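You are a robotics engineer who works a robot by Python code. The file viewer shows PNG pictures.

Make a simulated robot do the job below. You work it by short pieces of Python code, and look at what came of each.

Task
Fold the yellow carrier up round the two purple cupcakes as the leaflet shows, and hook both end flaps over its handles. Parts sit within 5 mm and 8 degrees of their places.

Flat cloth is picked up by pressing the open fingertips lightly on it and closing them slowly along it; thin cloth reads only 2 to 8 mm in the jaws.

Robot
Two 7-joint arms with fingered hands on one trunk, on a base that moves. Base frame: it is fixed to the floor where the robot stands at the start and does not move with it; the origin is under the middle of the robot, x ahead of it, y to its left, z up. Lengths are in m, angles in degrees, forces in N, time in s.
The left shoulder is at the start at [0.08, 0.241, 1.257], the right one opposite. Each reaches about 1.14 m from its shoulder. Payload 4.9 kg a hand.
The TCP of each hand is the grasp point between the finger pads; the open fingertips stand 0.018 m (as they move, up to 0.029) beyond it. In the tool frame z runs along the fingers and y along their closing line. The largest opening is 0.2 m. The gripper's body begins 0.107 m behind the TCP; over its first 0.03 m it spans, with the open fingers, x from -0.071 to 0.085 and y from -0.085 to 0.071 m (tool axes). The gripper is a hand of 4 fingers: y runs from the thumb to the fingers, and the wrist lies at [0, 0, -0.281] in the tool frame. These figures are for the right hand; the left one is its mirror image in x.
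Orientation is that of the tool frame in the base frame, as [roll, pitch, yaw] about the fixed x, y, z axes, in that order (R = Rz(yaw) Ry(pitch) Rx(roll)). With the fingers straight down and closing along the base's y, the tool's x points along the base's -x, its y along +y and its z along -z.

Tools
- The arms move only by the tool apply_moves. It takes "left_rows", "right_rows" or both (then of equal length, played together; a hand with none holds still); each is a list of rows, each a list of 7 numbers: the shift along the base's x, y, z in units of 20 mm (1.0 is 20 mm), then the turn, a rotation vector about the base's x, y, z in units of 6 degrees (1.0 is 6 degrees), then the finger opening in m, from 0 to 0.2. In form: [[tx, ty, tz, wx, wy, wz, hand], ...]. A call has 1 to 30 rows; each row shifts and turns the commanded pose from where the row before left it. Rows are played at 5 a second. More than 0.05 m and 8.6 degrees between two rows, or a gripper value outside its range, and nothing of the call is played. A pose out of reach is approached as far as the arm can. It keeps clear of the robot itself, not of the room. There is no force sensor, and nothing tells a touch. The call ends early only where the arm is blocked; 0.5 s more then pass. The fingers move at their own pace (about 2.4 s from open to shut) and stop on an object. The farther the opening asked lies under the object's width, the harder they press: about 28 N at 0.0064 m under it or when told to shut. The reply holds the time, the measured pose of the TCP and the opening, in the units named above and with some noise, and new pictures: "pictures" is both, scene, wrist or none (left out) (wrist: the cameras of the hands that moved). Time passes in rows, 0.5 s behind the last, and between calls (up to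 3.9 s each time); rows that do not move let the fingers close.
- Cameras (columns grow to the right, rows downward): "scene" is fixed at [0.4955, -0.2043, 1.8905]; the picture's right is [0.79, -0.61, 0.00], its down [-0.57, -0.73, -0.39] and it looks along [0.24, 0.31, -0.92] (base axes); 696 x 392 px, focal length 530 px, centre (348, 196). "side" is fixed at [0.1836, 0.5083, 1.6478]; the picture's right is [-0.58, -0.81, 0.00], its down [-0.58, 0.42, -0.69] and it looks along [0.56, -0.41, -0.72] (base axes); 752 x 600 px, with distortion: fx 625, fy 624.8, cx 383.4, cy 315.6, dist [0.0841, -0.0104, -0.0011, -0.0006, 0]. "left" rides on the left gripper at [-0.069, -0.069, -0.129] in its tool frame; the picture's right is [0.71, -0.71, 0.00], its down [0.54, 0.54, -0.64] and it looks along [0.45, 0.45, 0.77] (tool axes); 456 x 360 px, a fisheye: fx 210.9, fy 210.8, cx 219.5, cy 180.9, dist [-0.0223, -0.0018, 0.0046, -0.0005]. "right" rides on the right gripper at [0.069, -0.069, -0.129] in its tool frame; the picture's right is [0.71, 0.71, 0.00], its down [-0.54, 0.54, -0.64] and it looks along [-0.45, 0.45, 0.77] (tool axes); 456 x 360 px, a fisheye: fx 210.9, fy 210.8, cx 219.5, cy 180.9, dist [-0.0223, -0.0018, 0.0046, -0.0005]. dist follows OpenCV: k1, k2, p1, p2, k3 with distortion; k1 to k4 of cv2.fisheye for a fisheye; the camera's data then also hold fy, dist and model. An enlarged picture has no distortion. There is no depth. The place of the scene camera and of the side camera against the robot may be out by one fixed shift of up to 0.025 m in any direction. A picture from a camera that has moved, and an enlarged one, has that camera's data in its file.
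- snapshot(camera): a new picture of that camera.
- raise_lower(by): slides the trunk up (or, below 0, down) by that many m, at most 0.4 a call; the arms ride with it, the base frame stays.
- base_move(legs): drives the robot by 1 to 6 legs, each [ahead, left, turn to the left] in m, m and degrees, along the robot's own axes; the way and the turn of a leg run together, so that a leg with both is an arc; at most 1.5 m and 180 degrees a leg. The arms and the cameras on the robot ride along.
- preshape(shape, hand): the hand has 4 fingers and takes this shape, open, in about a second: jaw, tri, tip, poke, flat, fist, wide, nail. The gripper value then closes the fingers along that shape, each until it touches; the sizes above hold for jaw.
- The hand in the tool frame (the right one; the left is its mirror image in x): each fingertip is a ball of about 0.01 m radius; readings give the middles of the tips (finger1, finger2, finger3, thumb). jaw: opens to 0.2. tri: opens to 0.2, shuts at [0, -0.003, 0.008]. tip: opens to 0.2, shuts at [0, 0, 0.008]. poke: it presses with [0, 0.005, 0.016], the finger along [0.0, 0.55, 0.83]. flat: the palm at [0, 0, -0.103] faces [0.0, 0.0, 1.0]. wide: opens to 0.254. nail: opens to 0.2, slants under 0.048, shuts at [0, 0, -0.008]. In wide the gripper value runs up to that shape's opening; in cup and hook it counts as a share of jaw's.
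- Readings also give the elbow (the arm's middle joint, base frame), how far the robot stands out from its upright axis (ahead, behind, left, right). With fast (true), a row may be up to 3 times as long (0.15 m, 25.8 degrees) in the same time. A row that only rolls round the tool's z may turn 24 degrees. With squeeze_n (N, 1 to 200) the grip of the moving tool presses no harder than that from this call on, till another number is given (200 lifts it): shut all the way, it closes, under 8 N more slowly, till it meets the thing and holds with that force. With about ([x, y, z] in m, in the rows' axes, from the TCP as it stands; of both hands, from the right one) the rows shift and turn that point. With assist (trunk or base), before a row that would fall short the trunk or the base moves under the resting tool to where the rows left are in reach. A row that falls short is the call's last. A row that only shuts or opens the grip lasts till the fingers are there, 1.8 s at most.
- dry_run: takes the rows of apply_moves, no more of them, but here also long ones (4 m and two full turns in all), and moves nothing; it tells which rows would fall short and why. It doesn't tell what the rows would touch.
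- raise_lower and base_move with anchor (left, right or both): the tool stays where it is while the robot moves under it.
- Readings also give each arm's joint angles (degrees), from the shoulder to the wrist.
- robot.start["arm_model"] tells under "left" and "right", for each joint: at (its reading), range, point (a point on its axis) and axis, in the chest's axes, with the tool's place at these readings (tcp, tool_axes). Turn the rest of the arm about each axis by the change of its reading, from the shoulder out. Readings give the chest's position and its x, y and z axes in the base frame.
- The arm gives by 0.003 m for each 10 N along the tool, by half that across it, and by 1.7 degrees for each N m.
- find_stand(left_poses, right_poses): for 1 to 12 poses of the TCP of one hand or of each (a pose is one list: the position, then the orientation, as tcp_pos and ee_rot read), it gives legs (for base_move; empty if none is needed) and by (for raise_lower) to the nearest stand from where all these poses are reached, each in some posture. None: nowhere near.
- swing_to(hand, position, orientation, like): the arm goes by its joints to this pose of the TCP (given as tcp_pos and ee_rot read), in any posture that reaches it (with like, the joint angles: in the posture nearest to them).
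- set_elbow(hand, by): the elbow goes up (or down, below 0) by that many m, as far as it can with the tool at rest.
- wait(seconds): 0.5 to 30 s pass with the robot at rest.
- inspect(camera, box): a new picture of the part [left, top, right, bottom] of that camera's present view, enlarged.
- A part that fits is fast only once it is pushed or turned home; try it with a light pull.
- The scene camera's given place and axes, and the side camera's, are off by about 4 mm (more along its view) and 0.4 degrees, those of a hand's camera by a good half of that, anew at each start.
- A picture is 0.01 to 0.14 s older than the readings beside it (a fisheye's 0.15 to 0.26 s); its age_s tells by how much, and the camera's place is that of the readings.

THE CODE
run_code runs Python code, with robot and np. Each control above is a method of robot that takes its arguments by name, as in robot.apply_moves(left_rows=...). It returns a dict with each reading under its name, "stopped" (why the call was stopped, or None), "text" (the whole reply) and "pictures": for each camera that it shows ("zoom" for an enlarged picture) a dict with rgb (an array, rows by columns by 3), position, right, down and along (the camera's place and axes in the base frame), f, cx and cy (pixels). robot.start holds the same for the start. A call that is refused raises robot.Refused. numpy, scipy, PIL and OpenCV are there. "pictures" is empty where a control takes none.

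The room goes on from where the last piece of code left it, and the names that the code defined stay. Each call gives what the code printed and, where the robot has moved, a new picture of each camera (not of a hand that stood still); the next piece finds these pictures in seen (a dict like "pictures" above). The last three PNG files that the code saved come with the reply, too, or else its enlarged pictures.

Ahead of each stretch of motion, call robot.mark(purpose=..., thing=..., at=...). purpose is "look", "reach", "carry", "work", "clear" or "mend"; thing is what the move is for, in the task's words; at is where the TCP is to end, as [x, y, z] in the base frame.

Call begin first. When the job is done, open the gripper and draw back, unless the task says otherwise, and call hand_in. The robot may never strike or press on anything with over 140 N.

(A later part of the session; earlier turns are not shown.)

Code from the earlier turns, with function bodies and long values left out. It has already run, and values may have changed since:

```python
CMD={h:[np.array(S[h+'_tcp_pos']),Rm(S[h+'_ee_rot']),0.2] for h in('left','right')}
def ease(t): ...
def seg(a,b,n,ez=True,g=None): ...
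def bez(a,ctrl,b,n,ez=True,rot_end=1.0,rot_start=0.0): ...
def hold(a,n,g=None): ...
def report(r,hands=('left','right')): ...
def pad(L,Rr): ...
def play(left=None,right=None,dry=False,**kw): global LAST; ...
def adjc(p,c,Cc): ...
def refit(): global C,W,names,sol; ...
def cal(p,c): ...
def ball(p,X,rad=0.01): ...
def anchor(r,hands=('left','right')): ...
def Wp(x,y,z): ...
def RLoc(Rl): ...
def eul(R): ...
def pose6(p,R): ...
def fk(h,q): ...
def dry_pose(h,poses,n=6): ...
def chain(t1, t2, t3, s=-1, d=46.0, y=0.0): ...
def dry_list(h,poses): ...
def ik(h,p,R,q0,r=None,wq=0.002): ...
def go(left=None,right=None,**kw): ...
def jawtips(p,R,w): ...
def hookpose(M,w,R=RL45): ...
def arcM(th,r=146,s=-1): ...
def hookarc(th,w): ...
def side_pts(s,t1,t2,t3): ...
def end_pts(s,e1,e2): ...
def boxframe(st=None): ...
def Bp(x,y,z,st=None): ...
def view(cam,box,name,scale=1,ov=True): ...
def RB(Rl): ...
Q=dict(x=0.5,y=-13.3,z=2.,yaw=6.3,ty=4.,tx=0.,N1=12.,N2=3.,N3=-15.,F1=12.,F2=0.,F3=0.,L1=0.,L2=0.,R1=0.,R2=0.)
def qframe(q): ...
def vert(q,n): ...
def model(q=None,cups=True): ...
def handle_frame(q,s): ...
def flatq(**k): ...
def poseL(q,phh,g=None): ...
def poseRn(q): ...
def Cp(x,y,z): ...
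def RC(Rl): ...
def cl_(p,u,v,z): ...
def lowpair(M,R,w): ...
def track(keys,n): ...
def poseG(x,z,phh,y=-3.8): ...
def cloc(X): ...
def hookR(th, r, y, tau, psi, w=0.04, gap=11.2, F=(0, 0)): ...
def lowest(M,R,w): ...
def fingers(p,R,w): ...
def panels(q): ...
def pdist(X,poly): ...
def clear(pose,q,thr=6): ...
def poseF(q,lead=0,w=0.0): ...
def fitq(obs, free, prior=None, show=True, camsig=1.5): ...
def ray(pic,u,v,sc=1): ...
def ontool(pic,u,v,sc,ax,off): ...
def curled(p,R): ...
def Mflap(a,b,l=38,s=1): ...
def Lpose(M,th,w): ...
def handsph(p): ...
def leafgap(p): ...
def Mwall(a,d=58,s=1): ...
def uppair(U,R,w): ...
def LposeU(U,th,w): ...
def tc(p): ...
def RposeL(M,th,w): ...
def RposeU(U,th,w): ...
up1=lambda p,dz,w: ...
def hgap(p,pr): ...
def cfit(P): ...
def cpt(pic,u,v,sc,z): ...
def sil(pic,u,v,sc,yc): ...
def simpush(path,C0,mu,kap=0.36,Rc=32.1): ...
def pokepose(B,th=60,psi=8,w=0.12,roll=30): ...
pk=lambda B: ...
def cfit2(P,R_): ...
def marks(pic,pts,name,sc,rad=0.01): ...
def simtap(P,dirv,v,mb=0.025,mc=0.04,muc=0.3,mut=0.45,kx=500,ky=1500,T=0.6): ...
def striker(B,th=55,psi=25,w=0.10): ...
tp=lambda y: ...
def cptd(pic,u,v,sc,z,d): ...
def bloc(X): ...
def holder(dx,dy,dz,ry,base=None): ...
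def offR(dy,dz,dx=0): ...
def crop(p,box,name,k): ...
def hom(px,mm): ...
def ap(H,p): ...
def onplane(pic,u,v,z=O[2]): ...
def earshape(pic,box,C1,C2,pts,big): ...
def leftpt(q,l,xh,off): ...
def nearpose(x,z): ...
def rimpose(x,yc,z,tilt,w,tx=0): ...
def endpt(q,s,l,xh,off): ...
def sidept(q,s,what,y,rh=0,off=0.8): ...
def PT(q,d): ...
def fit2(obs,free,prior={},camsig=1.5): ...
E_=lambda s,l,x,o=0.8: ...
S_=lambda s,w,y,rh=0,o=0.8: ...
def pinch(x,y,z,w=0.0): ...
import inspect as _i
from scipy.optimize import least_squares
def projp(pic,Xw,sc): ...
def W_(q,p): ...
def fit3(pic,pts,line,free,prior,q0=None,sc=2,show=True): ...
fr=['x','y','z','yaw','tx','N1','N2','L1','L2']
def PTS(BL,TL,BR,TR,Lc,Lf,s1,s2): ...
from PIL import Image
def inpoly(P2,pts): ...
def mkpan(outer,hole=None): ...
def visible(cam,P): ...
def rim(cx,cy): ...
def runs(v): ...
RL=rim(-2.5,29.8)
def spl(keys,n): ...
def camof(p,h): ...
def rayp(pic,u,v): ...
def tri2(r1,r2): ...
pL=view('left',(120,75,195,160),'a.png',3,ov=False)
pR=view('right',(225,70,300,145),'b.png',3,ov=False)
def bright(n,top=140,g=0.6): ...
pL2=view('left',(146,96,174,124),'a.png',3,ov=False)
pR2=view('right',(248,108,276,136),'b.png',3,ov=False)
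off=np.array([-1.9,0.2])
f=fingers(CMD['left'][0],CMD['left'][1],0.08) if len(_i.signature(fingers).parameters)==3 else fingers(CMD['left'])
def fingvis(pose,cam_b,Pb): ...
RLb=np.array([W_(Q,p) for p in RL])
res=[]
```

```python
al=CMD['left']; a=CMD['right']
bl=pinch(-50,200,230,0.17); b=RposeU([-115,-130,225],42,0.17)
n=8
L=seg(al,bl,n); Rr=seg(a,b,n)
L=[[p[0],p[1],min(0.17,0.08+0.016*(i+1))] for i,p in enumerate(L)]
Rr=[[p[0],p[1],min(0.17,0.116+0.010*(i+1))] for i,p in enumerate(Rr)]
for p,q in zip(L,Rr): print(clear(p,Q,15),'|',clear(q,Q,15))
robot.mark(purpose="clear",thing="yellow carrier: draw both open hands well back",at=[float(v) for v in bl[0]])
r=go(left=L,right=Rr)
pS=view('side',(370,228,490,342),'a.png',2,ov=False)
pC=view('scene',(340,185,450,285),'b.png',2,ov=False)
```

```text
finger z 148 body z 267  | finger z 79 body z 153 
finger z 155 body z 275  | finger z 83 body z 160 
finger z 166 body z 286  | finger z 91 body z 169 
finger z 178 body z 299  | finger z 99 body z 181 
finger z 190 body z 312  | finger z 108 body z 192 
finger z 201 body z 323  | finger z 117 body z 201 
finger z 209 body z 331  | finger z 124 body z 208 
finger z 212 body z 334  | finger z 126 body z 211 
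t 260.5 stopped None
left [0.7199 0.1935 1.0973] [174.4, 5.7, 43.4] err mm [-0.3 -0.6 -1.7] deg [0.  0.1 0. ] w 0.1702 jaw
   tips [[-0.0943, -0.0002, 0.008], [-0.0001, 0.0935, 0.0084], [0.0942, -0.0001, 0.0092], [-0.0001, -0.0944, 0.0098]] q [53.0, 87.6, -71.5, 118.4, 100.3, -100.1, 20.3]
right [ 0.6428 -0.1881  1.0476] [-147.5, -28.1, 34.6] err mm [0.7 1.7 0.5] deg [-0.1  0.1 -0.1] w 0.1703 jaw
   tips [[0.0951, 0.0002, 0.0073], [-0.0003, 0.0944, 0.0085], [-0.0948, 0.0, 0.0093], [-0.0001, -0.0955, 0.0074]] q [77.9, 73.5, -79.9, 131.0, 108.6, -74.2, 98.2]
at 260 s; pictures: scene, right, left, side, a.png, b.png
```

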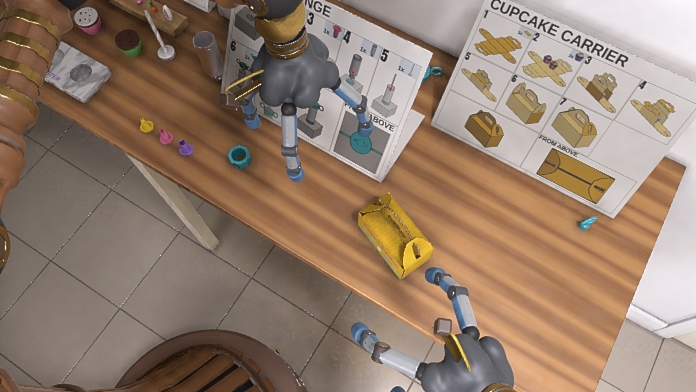

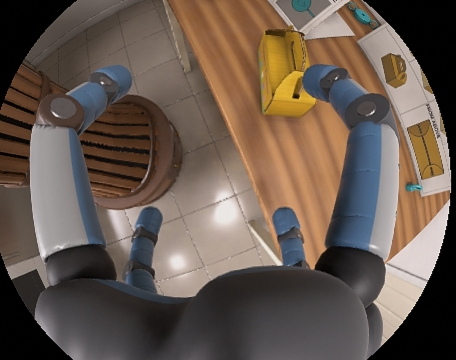

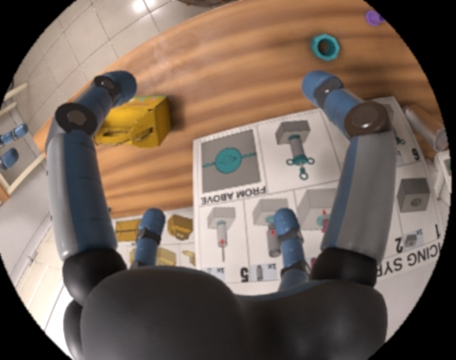

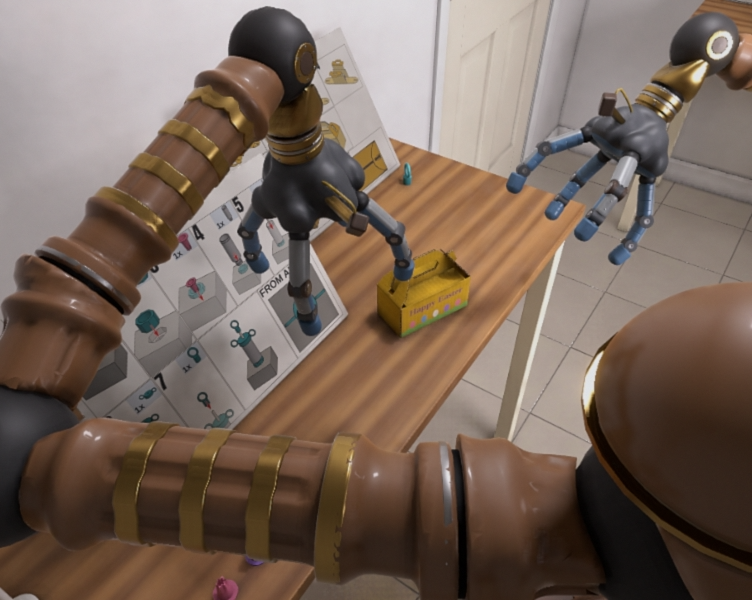

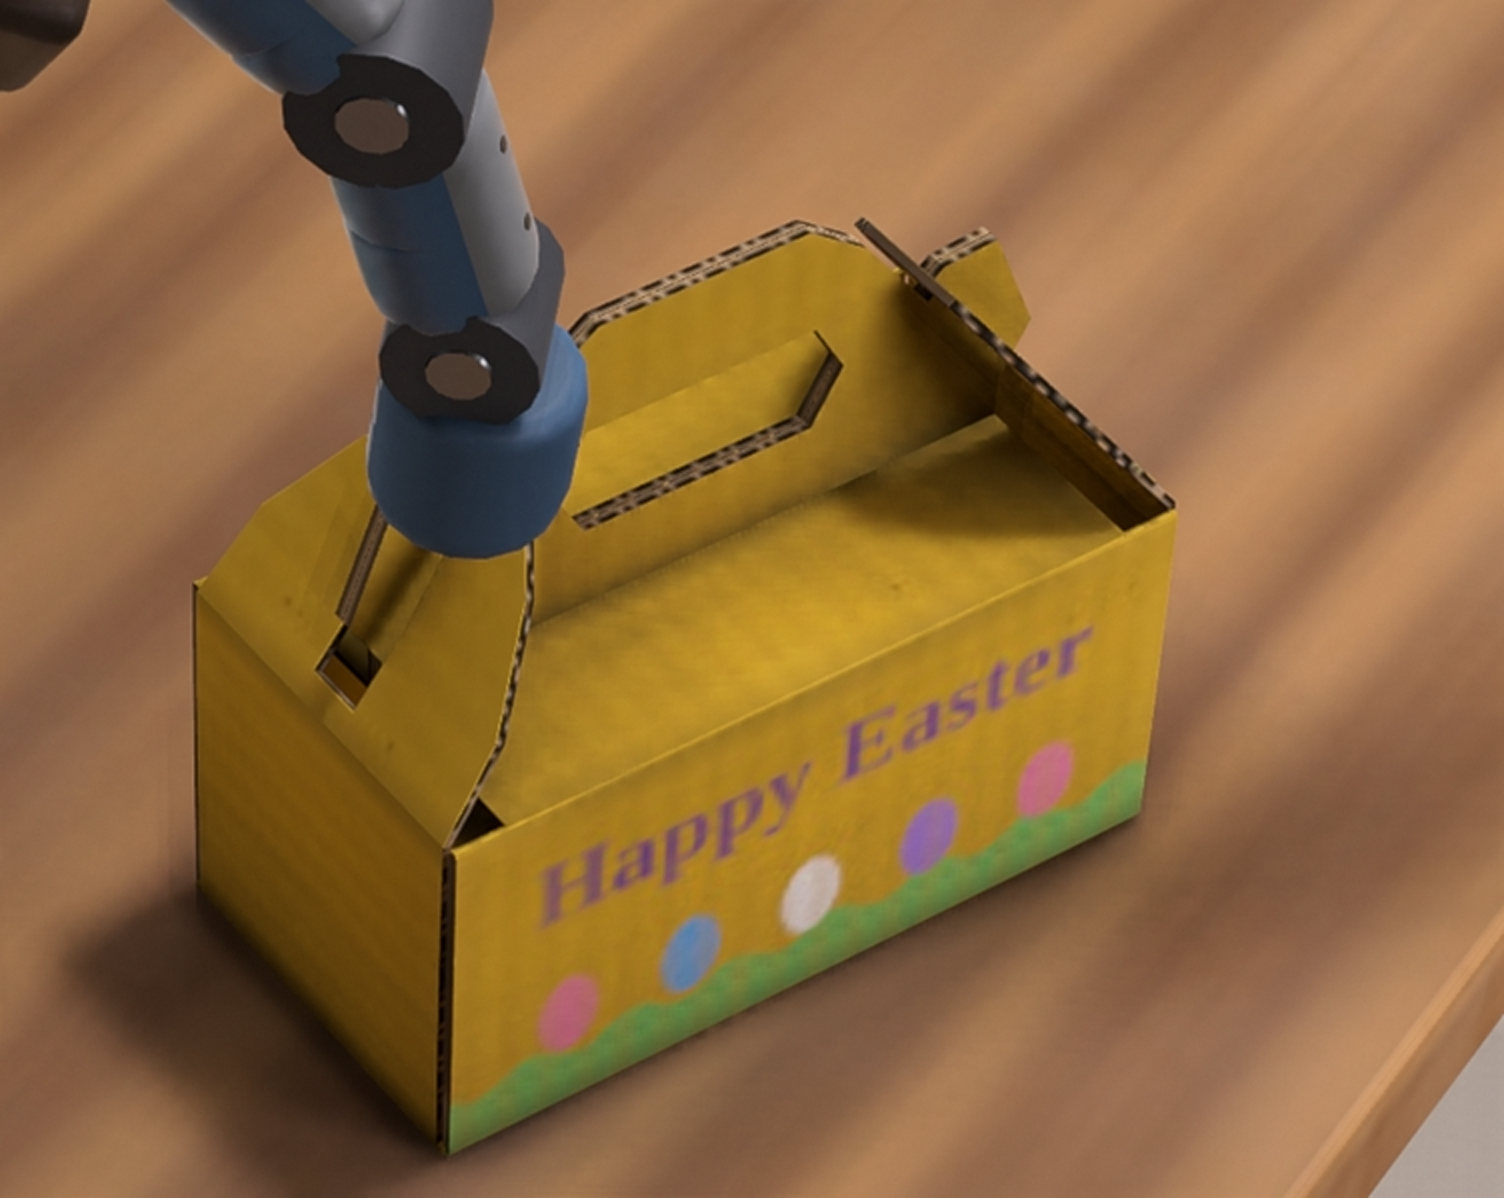

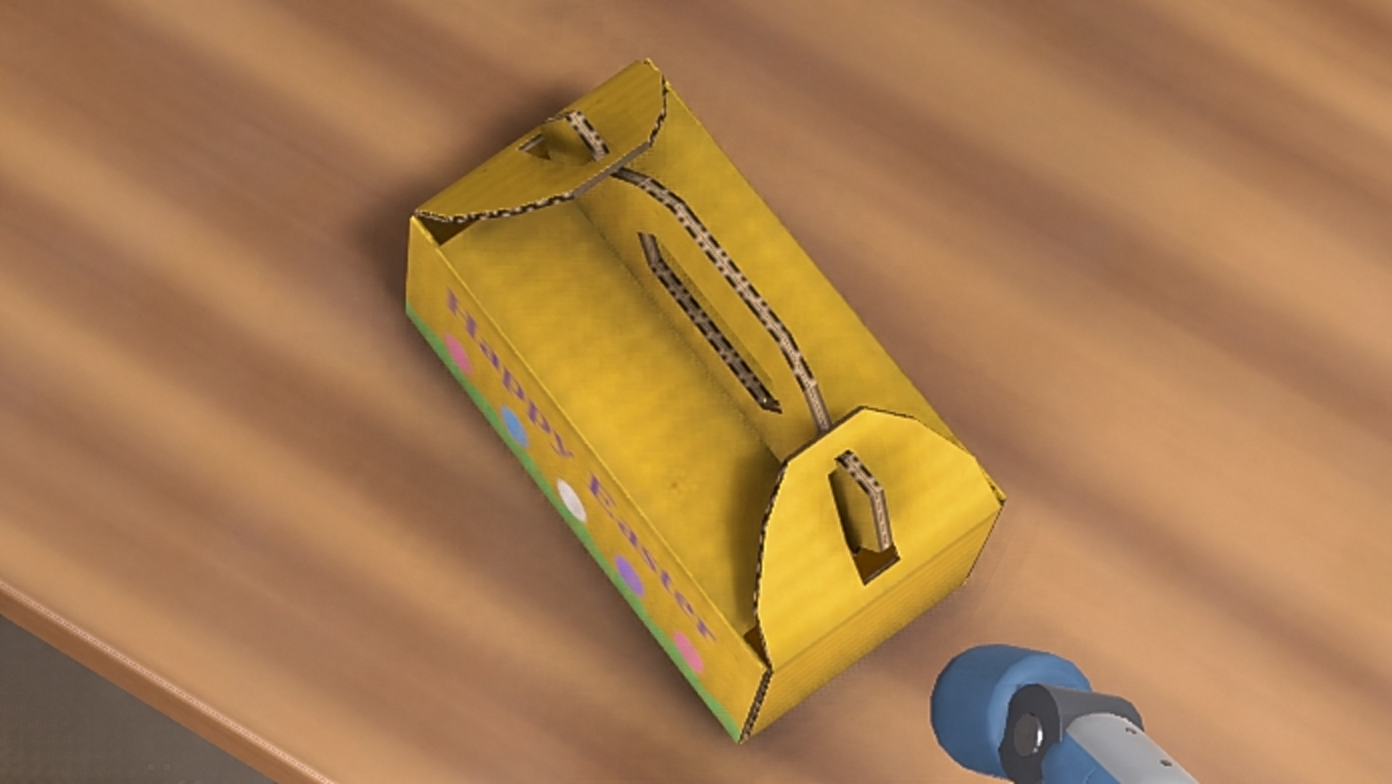

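```python
pL=view('left',(115,90,178,153),'a.png',3,ov=False)
pL2=view('left',(128,104,164,140),'b.png',3,ov=False); bright('b.png',130)
view('scene',(430,0,696,220),'c.png',2,ov=False)
```

```text
at 260 s; pictures: a.png, b.png, c.png
```

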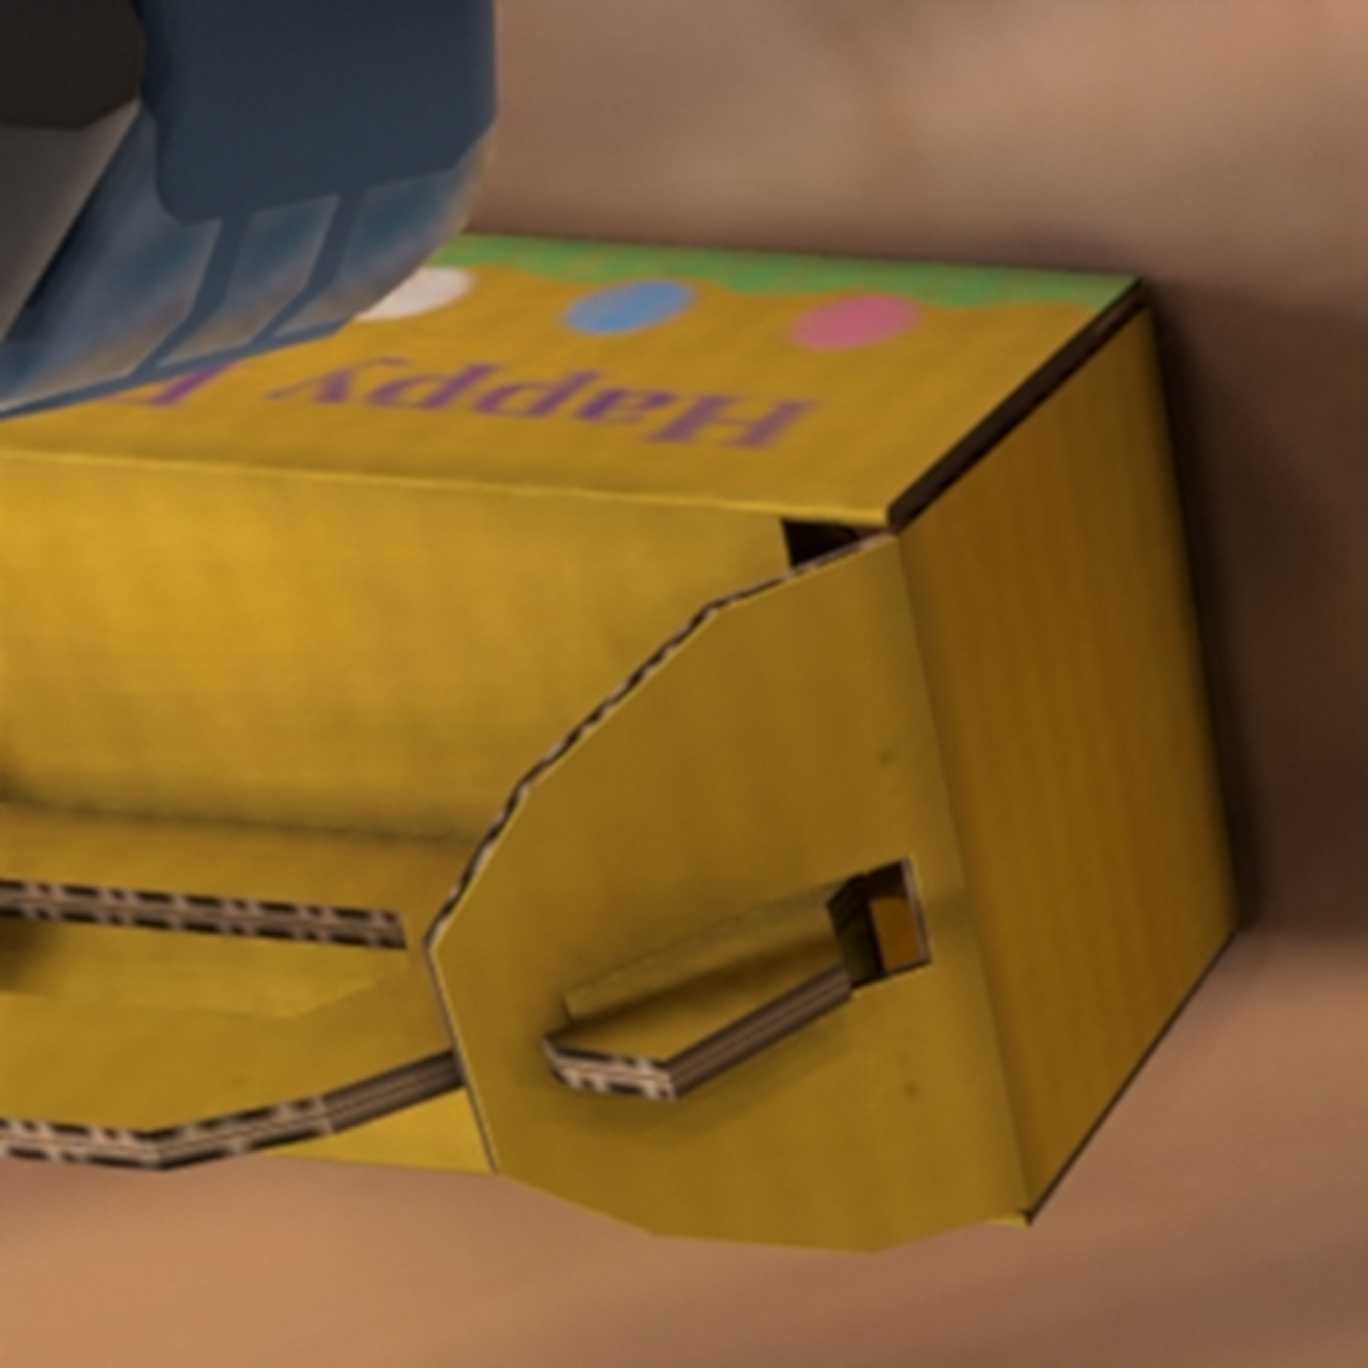

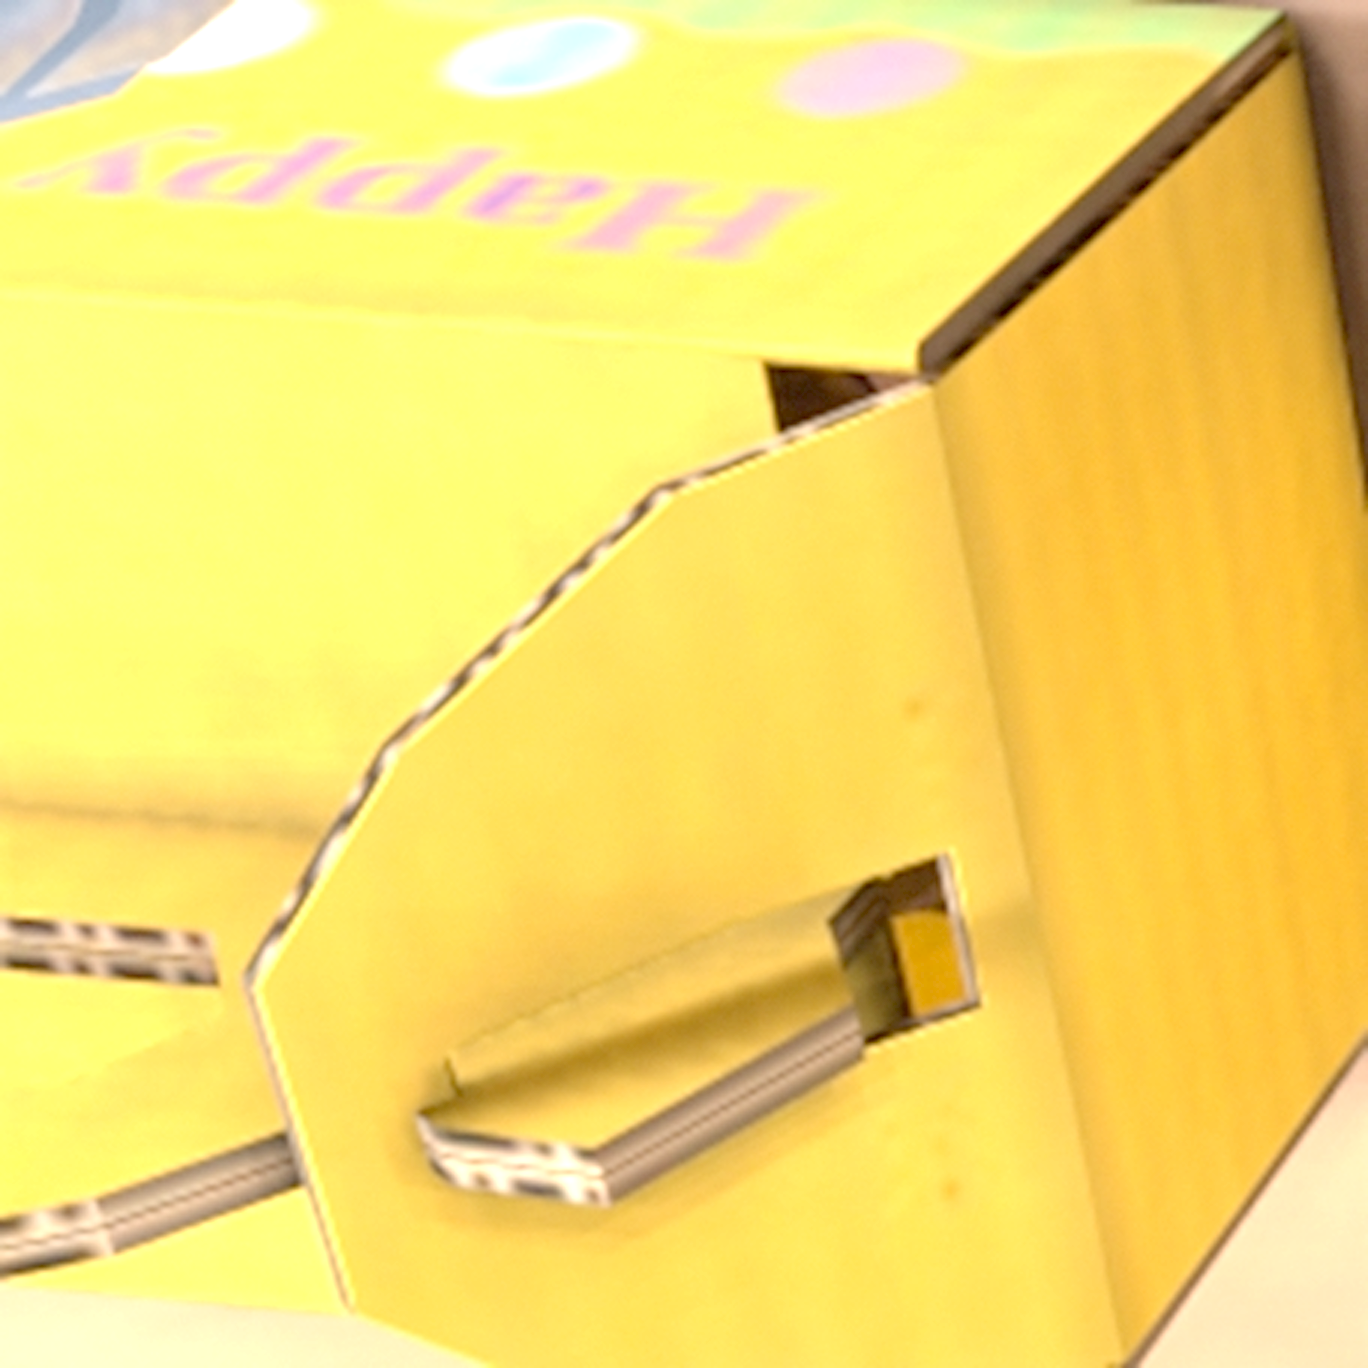

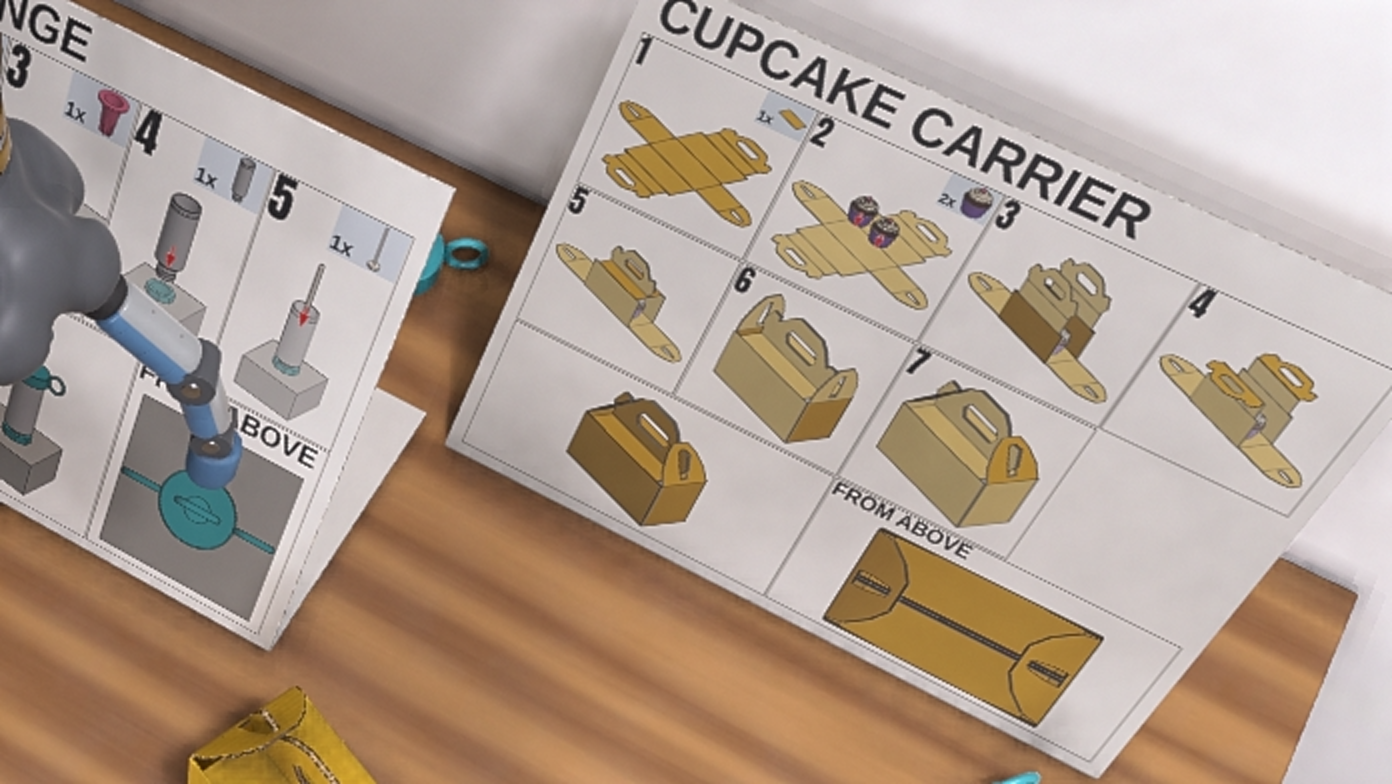

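```python
ref=[]
for nm,u,v,z,exp in [('foot near',1140,278,-1.5,(-36.8,70)),('rim near end',888,524,66.5,(-36.8,70)),('rim far end',1029,1225,66.5,(36.8,70)),('slot n',908,857,71.0,(-5.5,67.4)),('slot f',931,963,71.0,(5.5,67.4))]:
    p=np.array(cpt(pL,u,v,3,z))[:2]; ref.append(p-exp); print('L',nm,np.round(p,1),np.round(p-exp,1))
off=np.array(ref[0])*0.55+np.mean(ref[1:],0)*0.45
P=[]
for u,v in [(893,913),(915,909),(944,912),(862,376),(876,388)]:
    p=np.array(cpt(pL2,u,v,3,28))[:2]-off; P.append(p)
    d=p-np.array([-2.7,29.8]); print('rim',np.round(p,1),round(np.hypot(*d),1),round(np.degrees(np.arctan2(d[1],d[0]))))
P=np.array(P)
s=least_squares(lambda c:np.linalg.norm(P-c,axis=1)-25,[-2,30]); print('left cupcake off its place',np.round(s.x-[0,31],1))
q6=fit3(pS,PTS((449,1156),(454,849),(1140,812),(1176,510),(443,850),(198,597),(355,710),(315,670))+[(S_(-1,'H',-60,0.8),996,414)],[(535,624),(996,414)],fr,{'L2':(39,3)},q0=Q)
```

```text
L foot near [-37.3  69. ] [-0.5 -1. ]
L rim near end [-35.8  69.7] [ 1.  -0.3]
L rim far end [35.2 69.3] [-1.6 -0.7]
L slot n [-6.3 67.1] [-0.8 -0.3]
L slot f [ 4.4 67.1] [-1.1 -0.3]
rim [20.4 40.5] 25.5 25
rim [20.  42.3] 25.9 29
rim [20.  44.5] 27.1 33
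rim [-19.9  47.1] 24.4 135
rim [-19.1  47.9] 24.5 132
left cupcake off its place [-1.6 -0.8]
{'x': np.float64(-34.4), 'y': np.float64(14.2), 'z': np.float64(0.4), 'yaw': np.float64(-10.7), 'tx': np.float64(0.4), 'N1': np.float64(91.6), 'N2': np.float64(90.4), 'L1': np.float64(89.1), 'L2': np.float64(37.4)} rms 1.29
   crease [ 0.8  0.  64.5] dip 2.0 left end lift 0.8 res [ 0.3  0.1  0.2  1.4  1.8  0.7  1.4 -0.   0.4  1.  -2.2 -1.8 -1.4 -2.2  2.2  0.9 -2.4  0.4  0.1  0.6 -0.4 -0.5]
at 260 s; pictures: none, as the robot has not moved
```

Request:
hand_in()

```text
Handed in.
```

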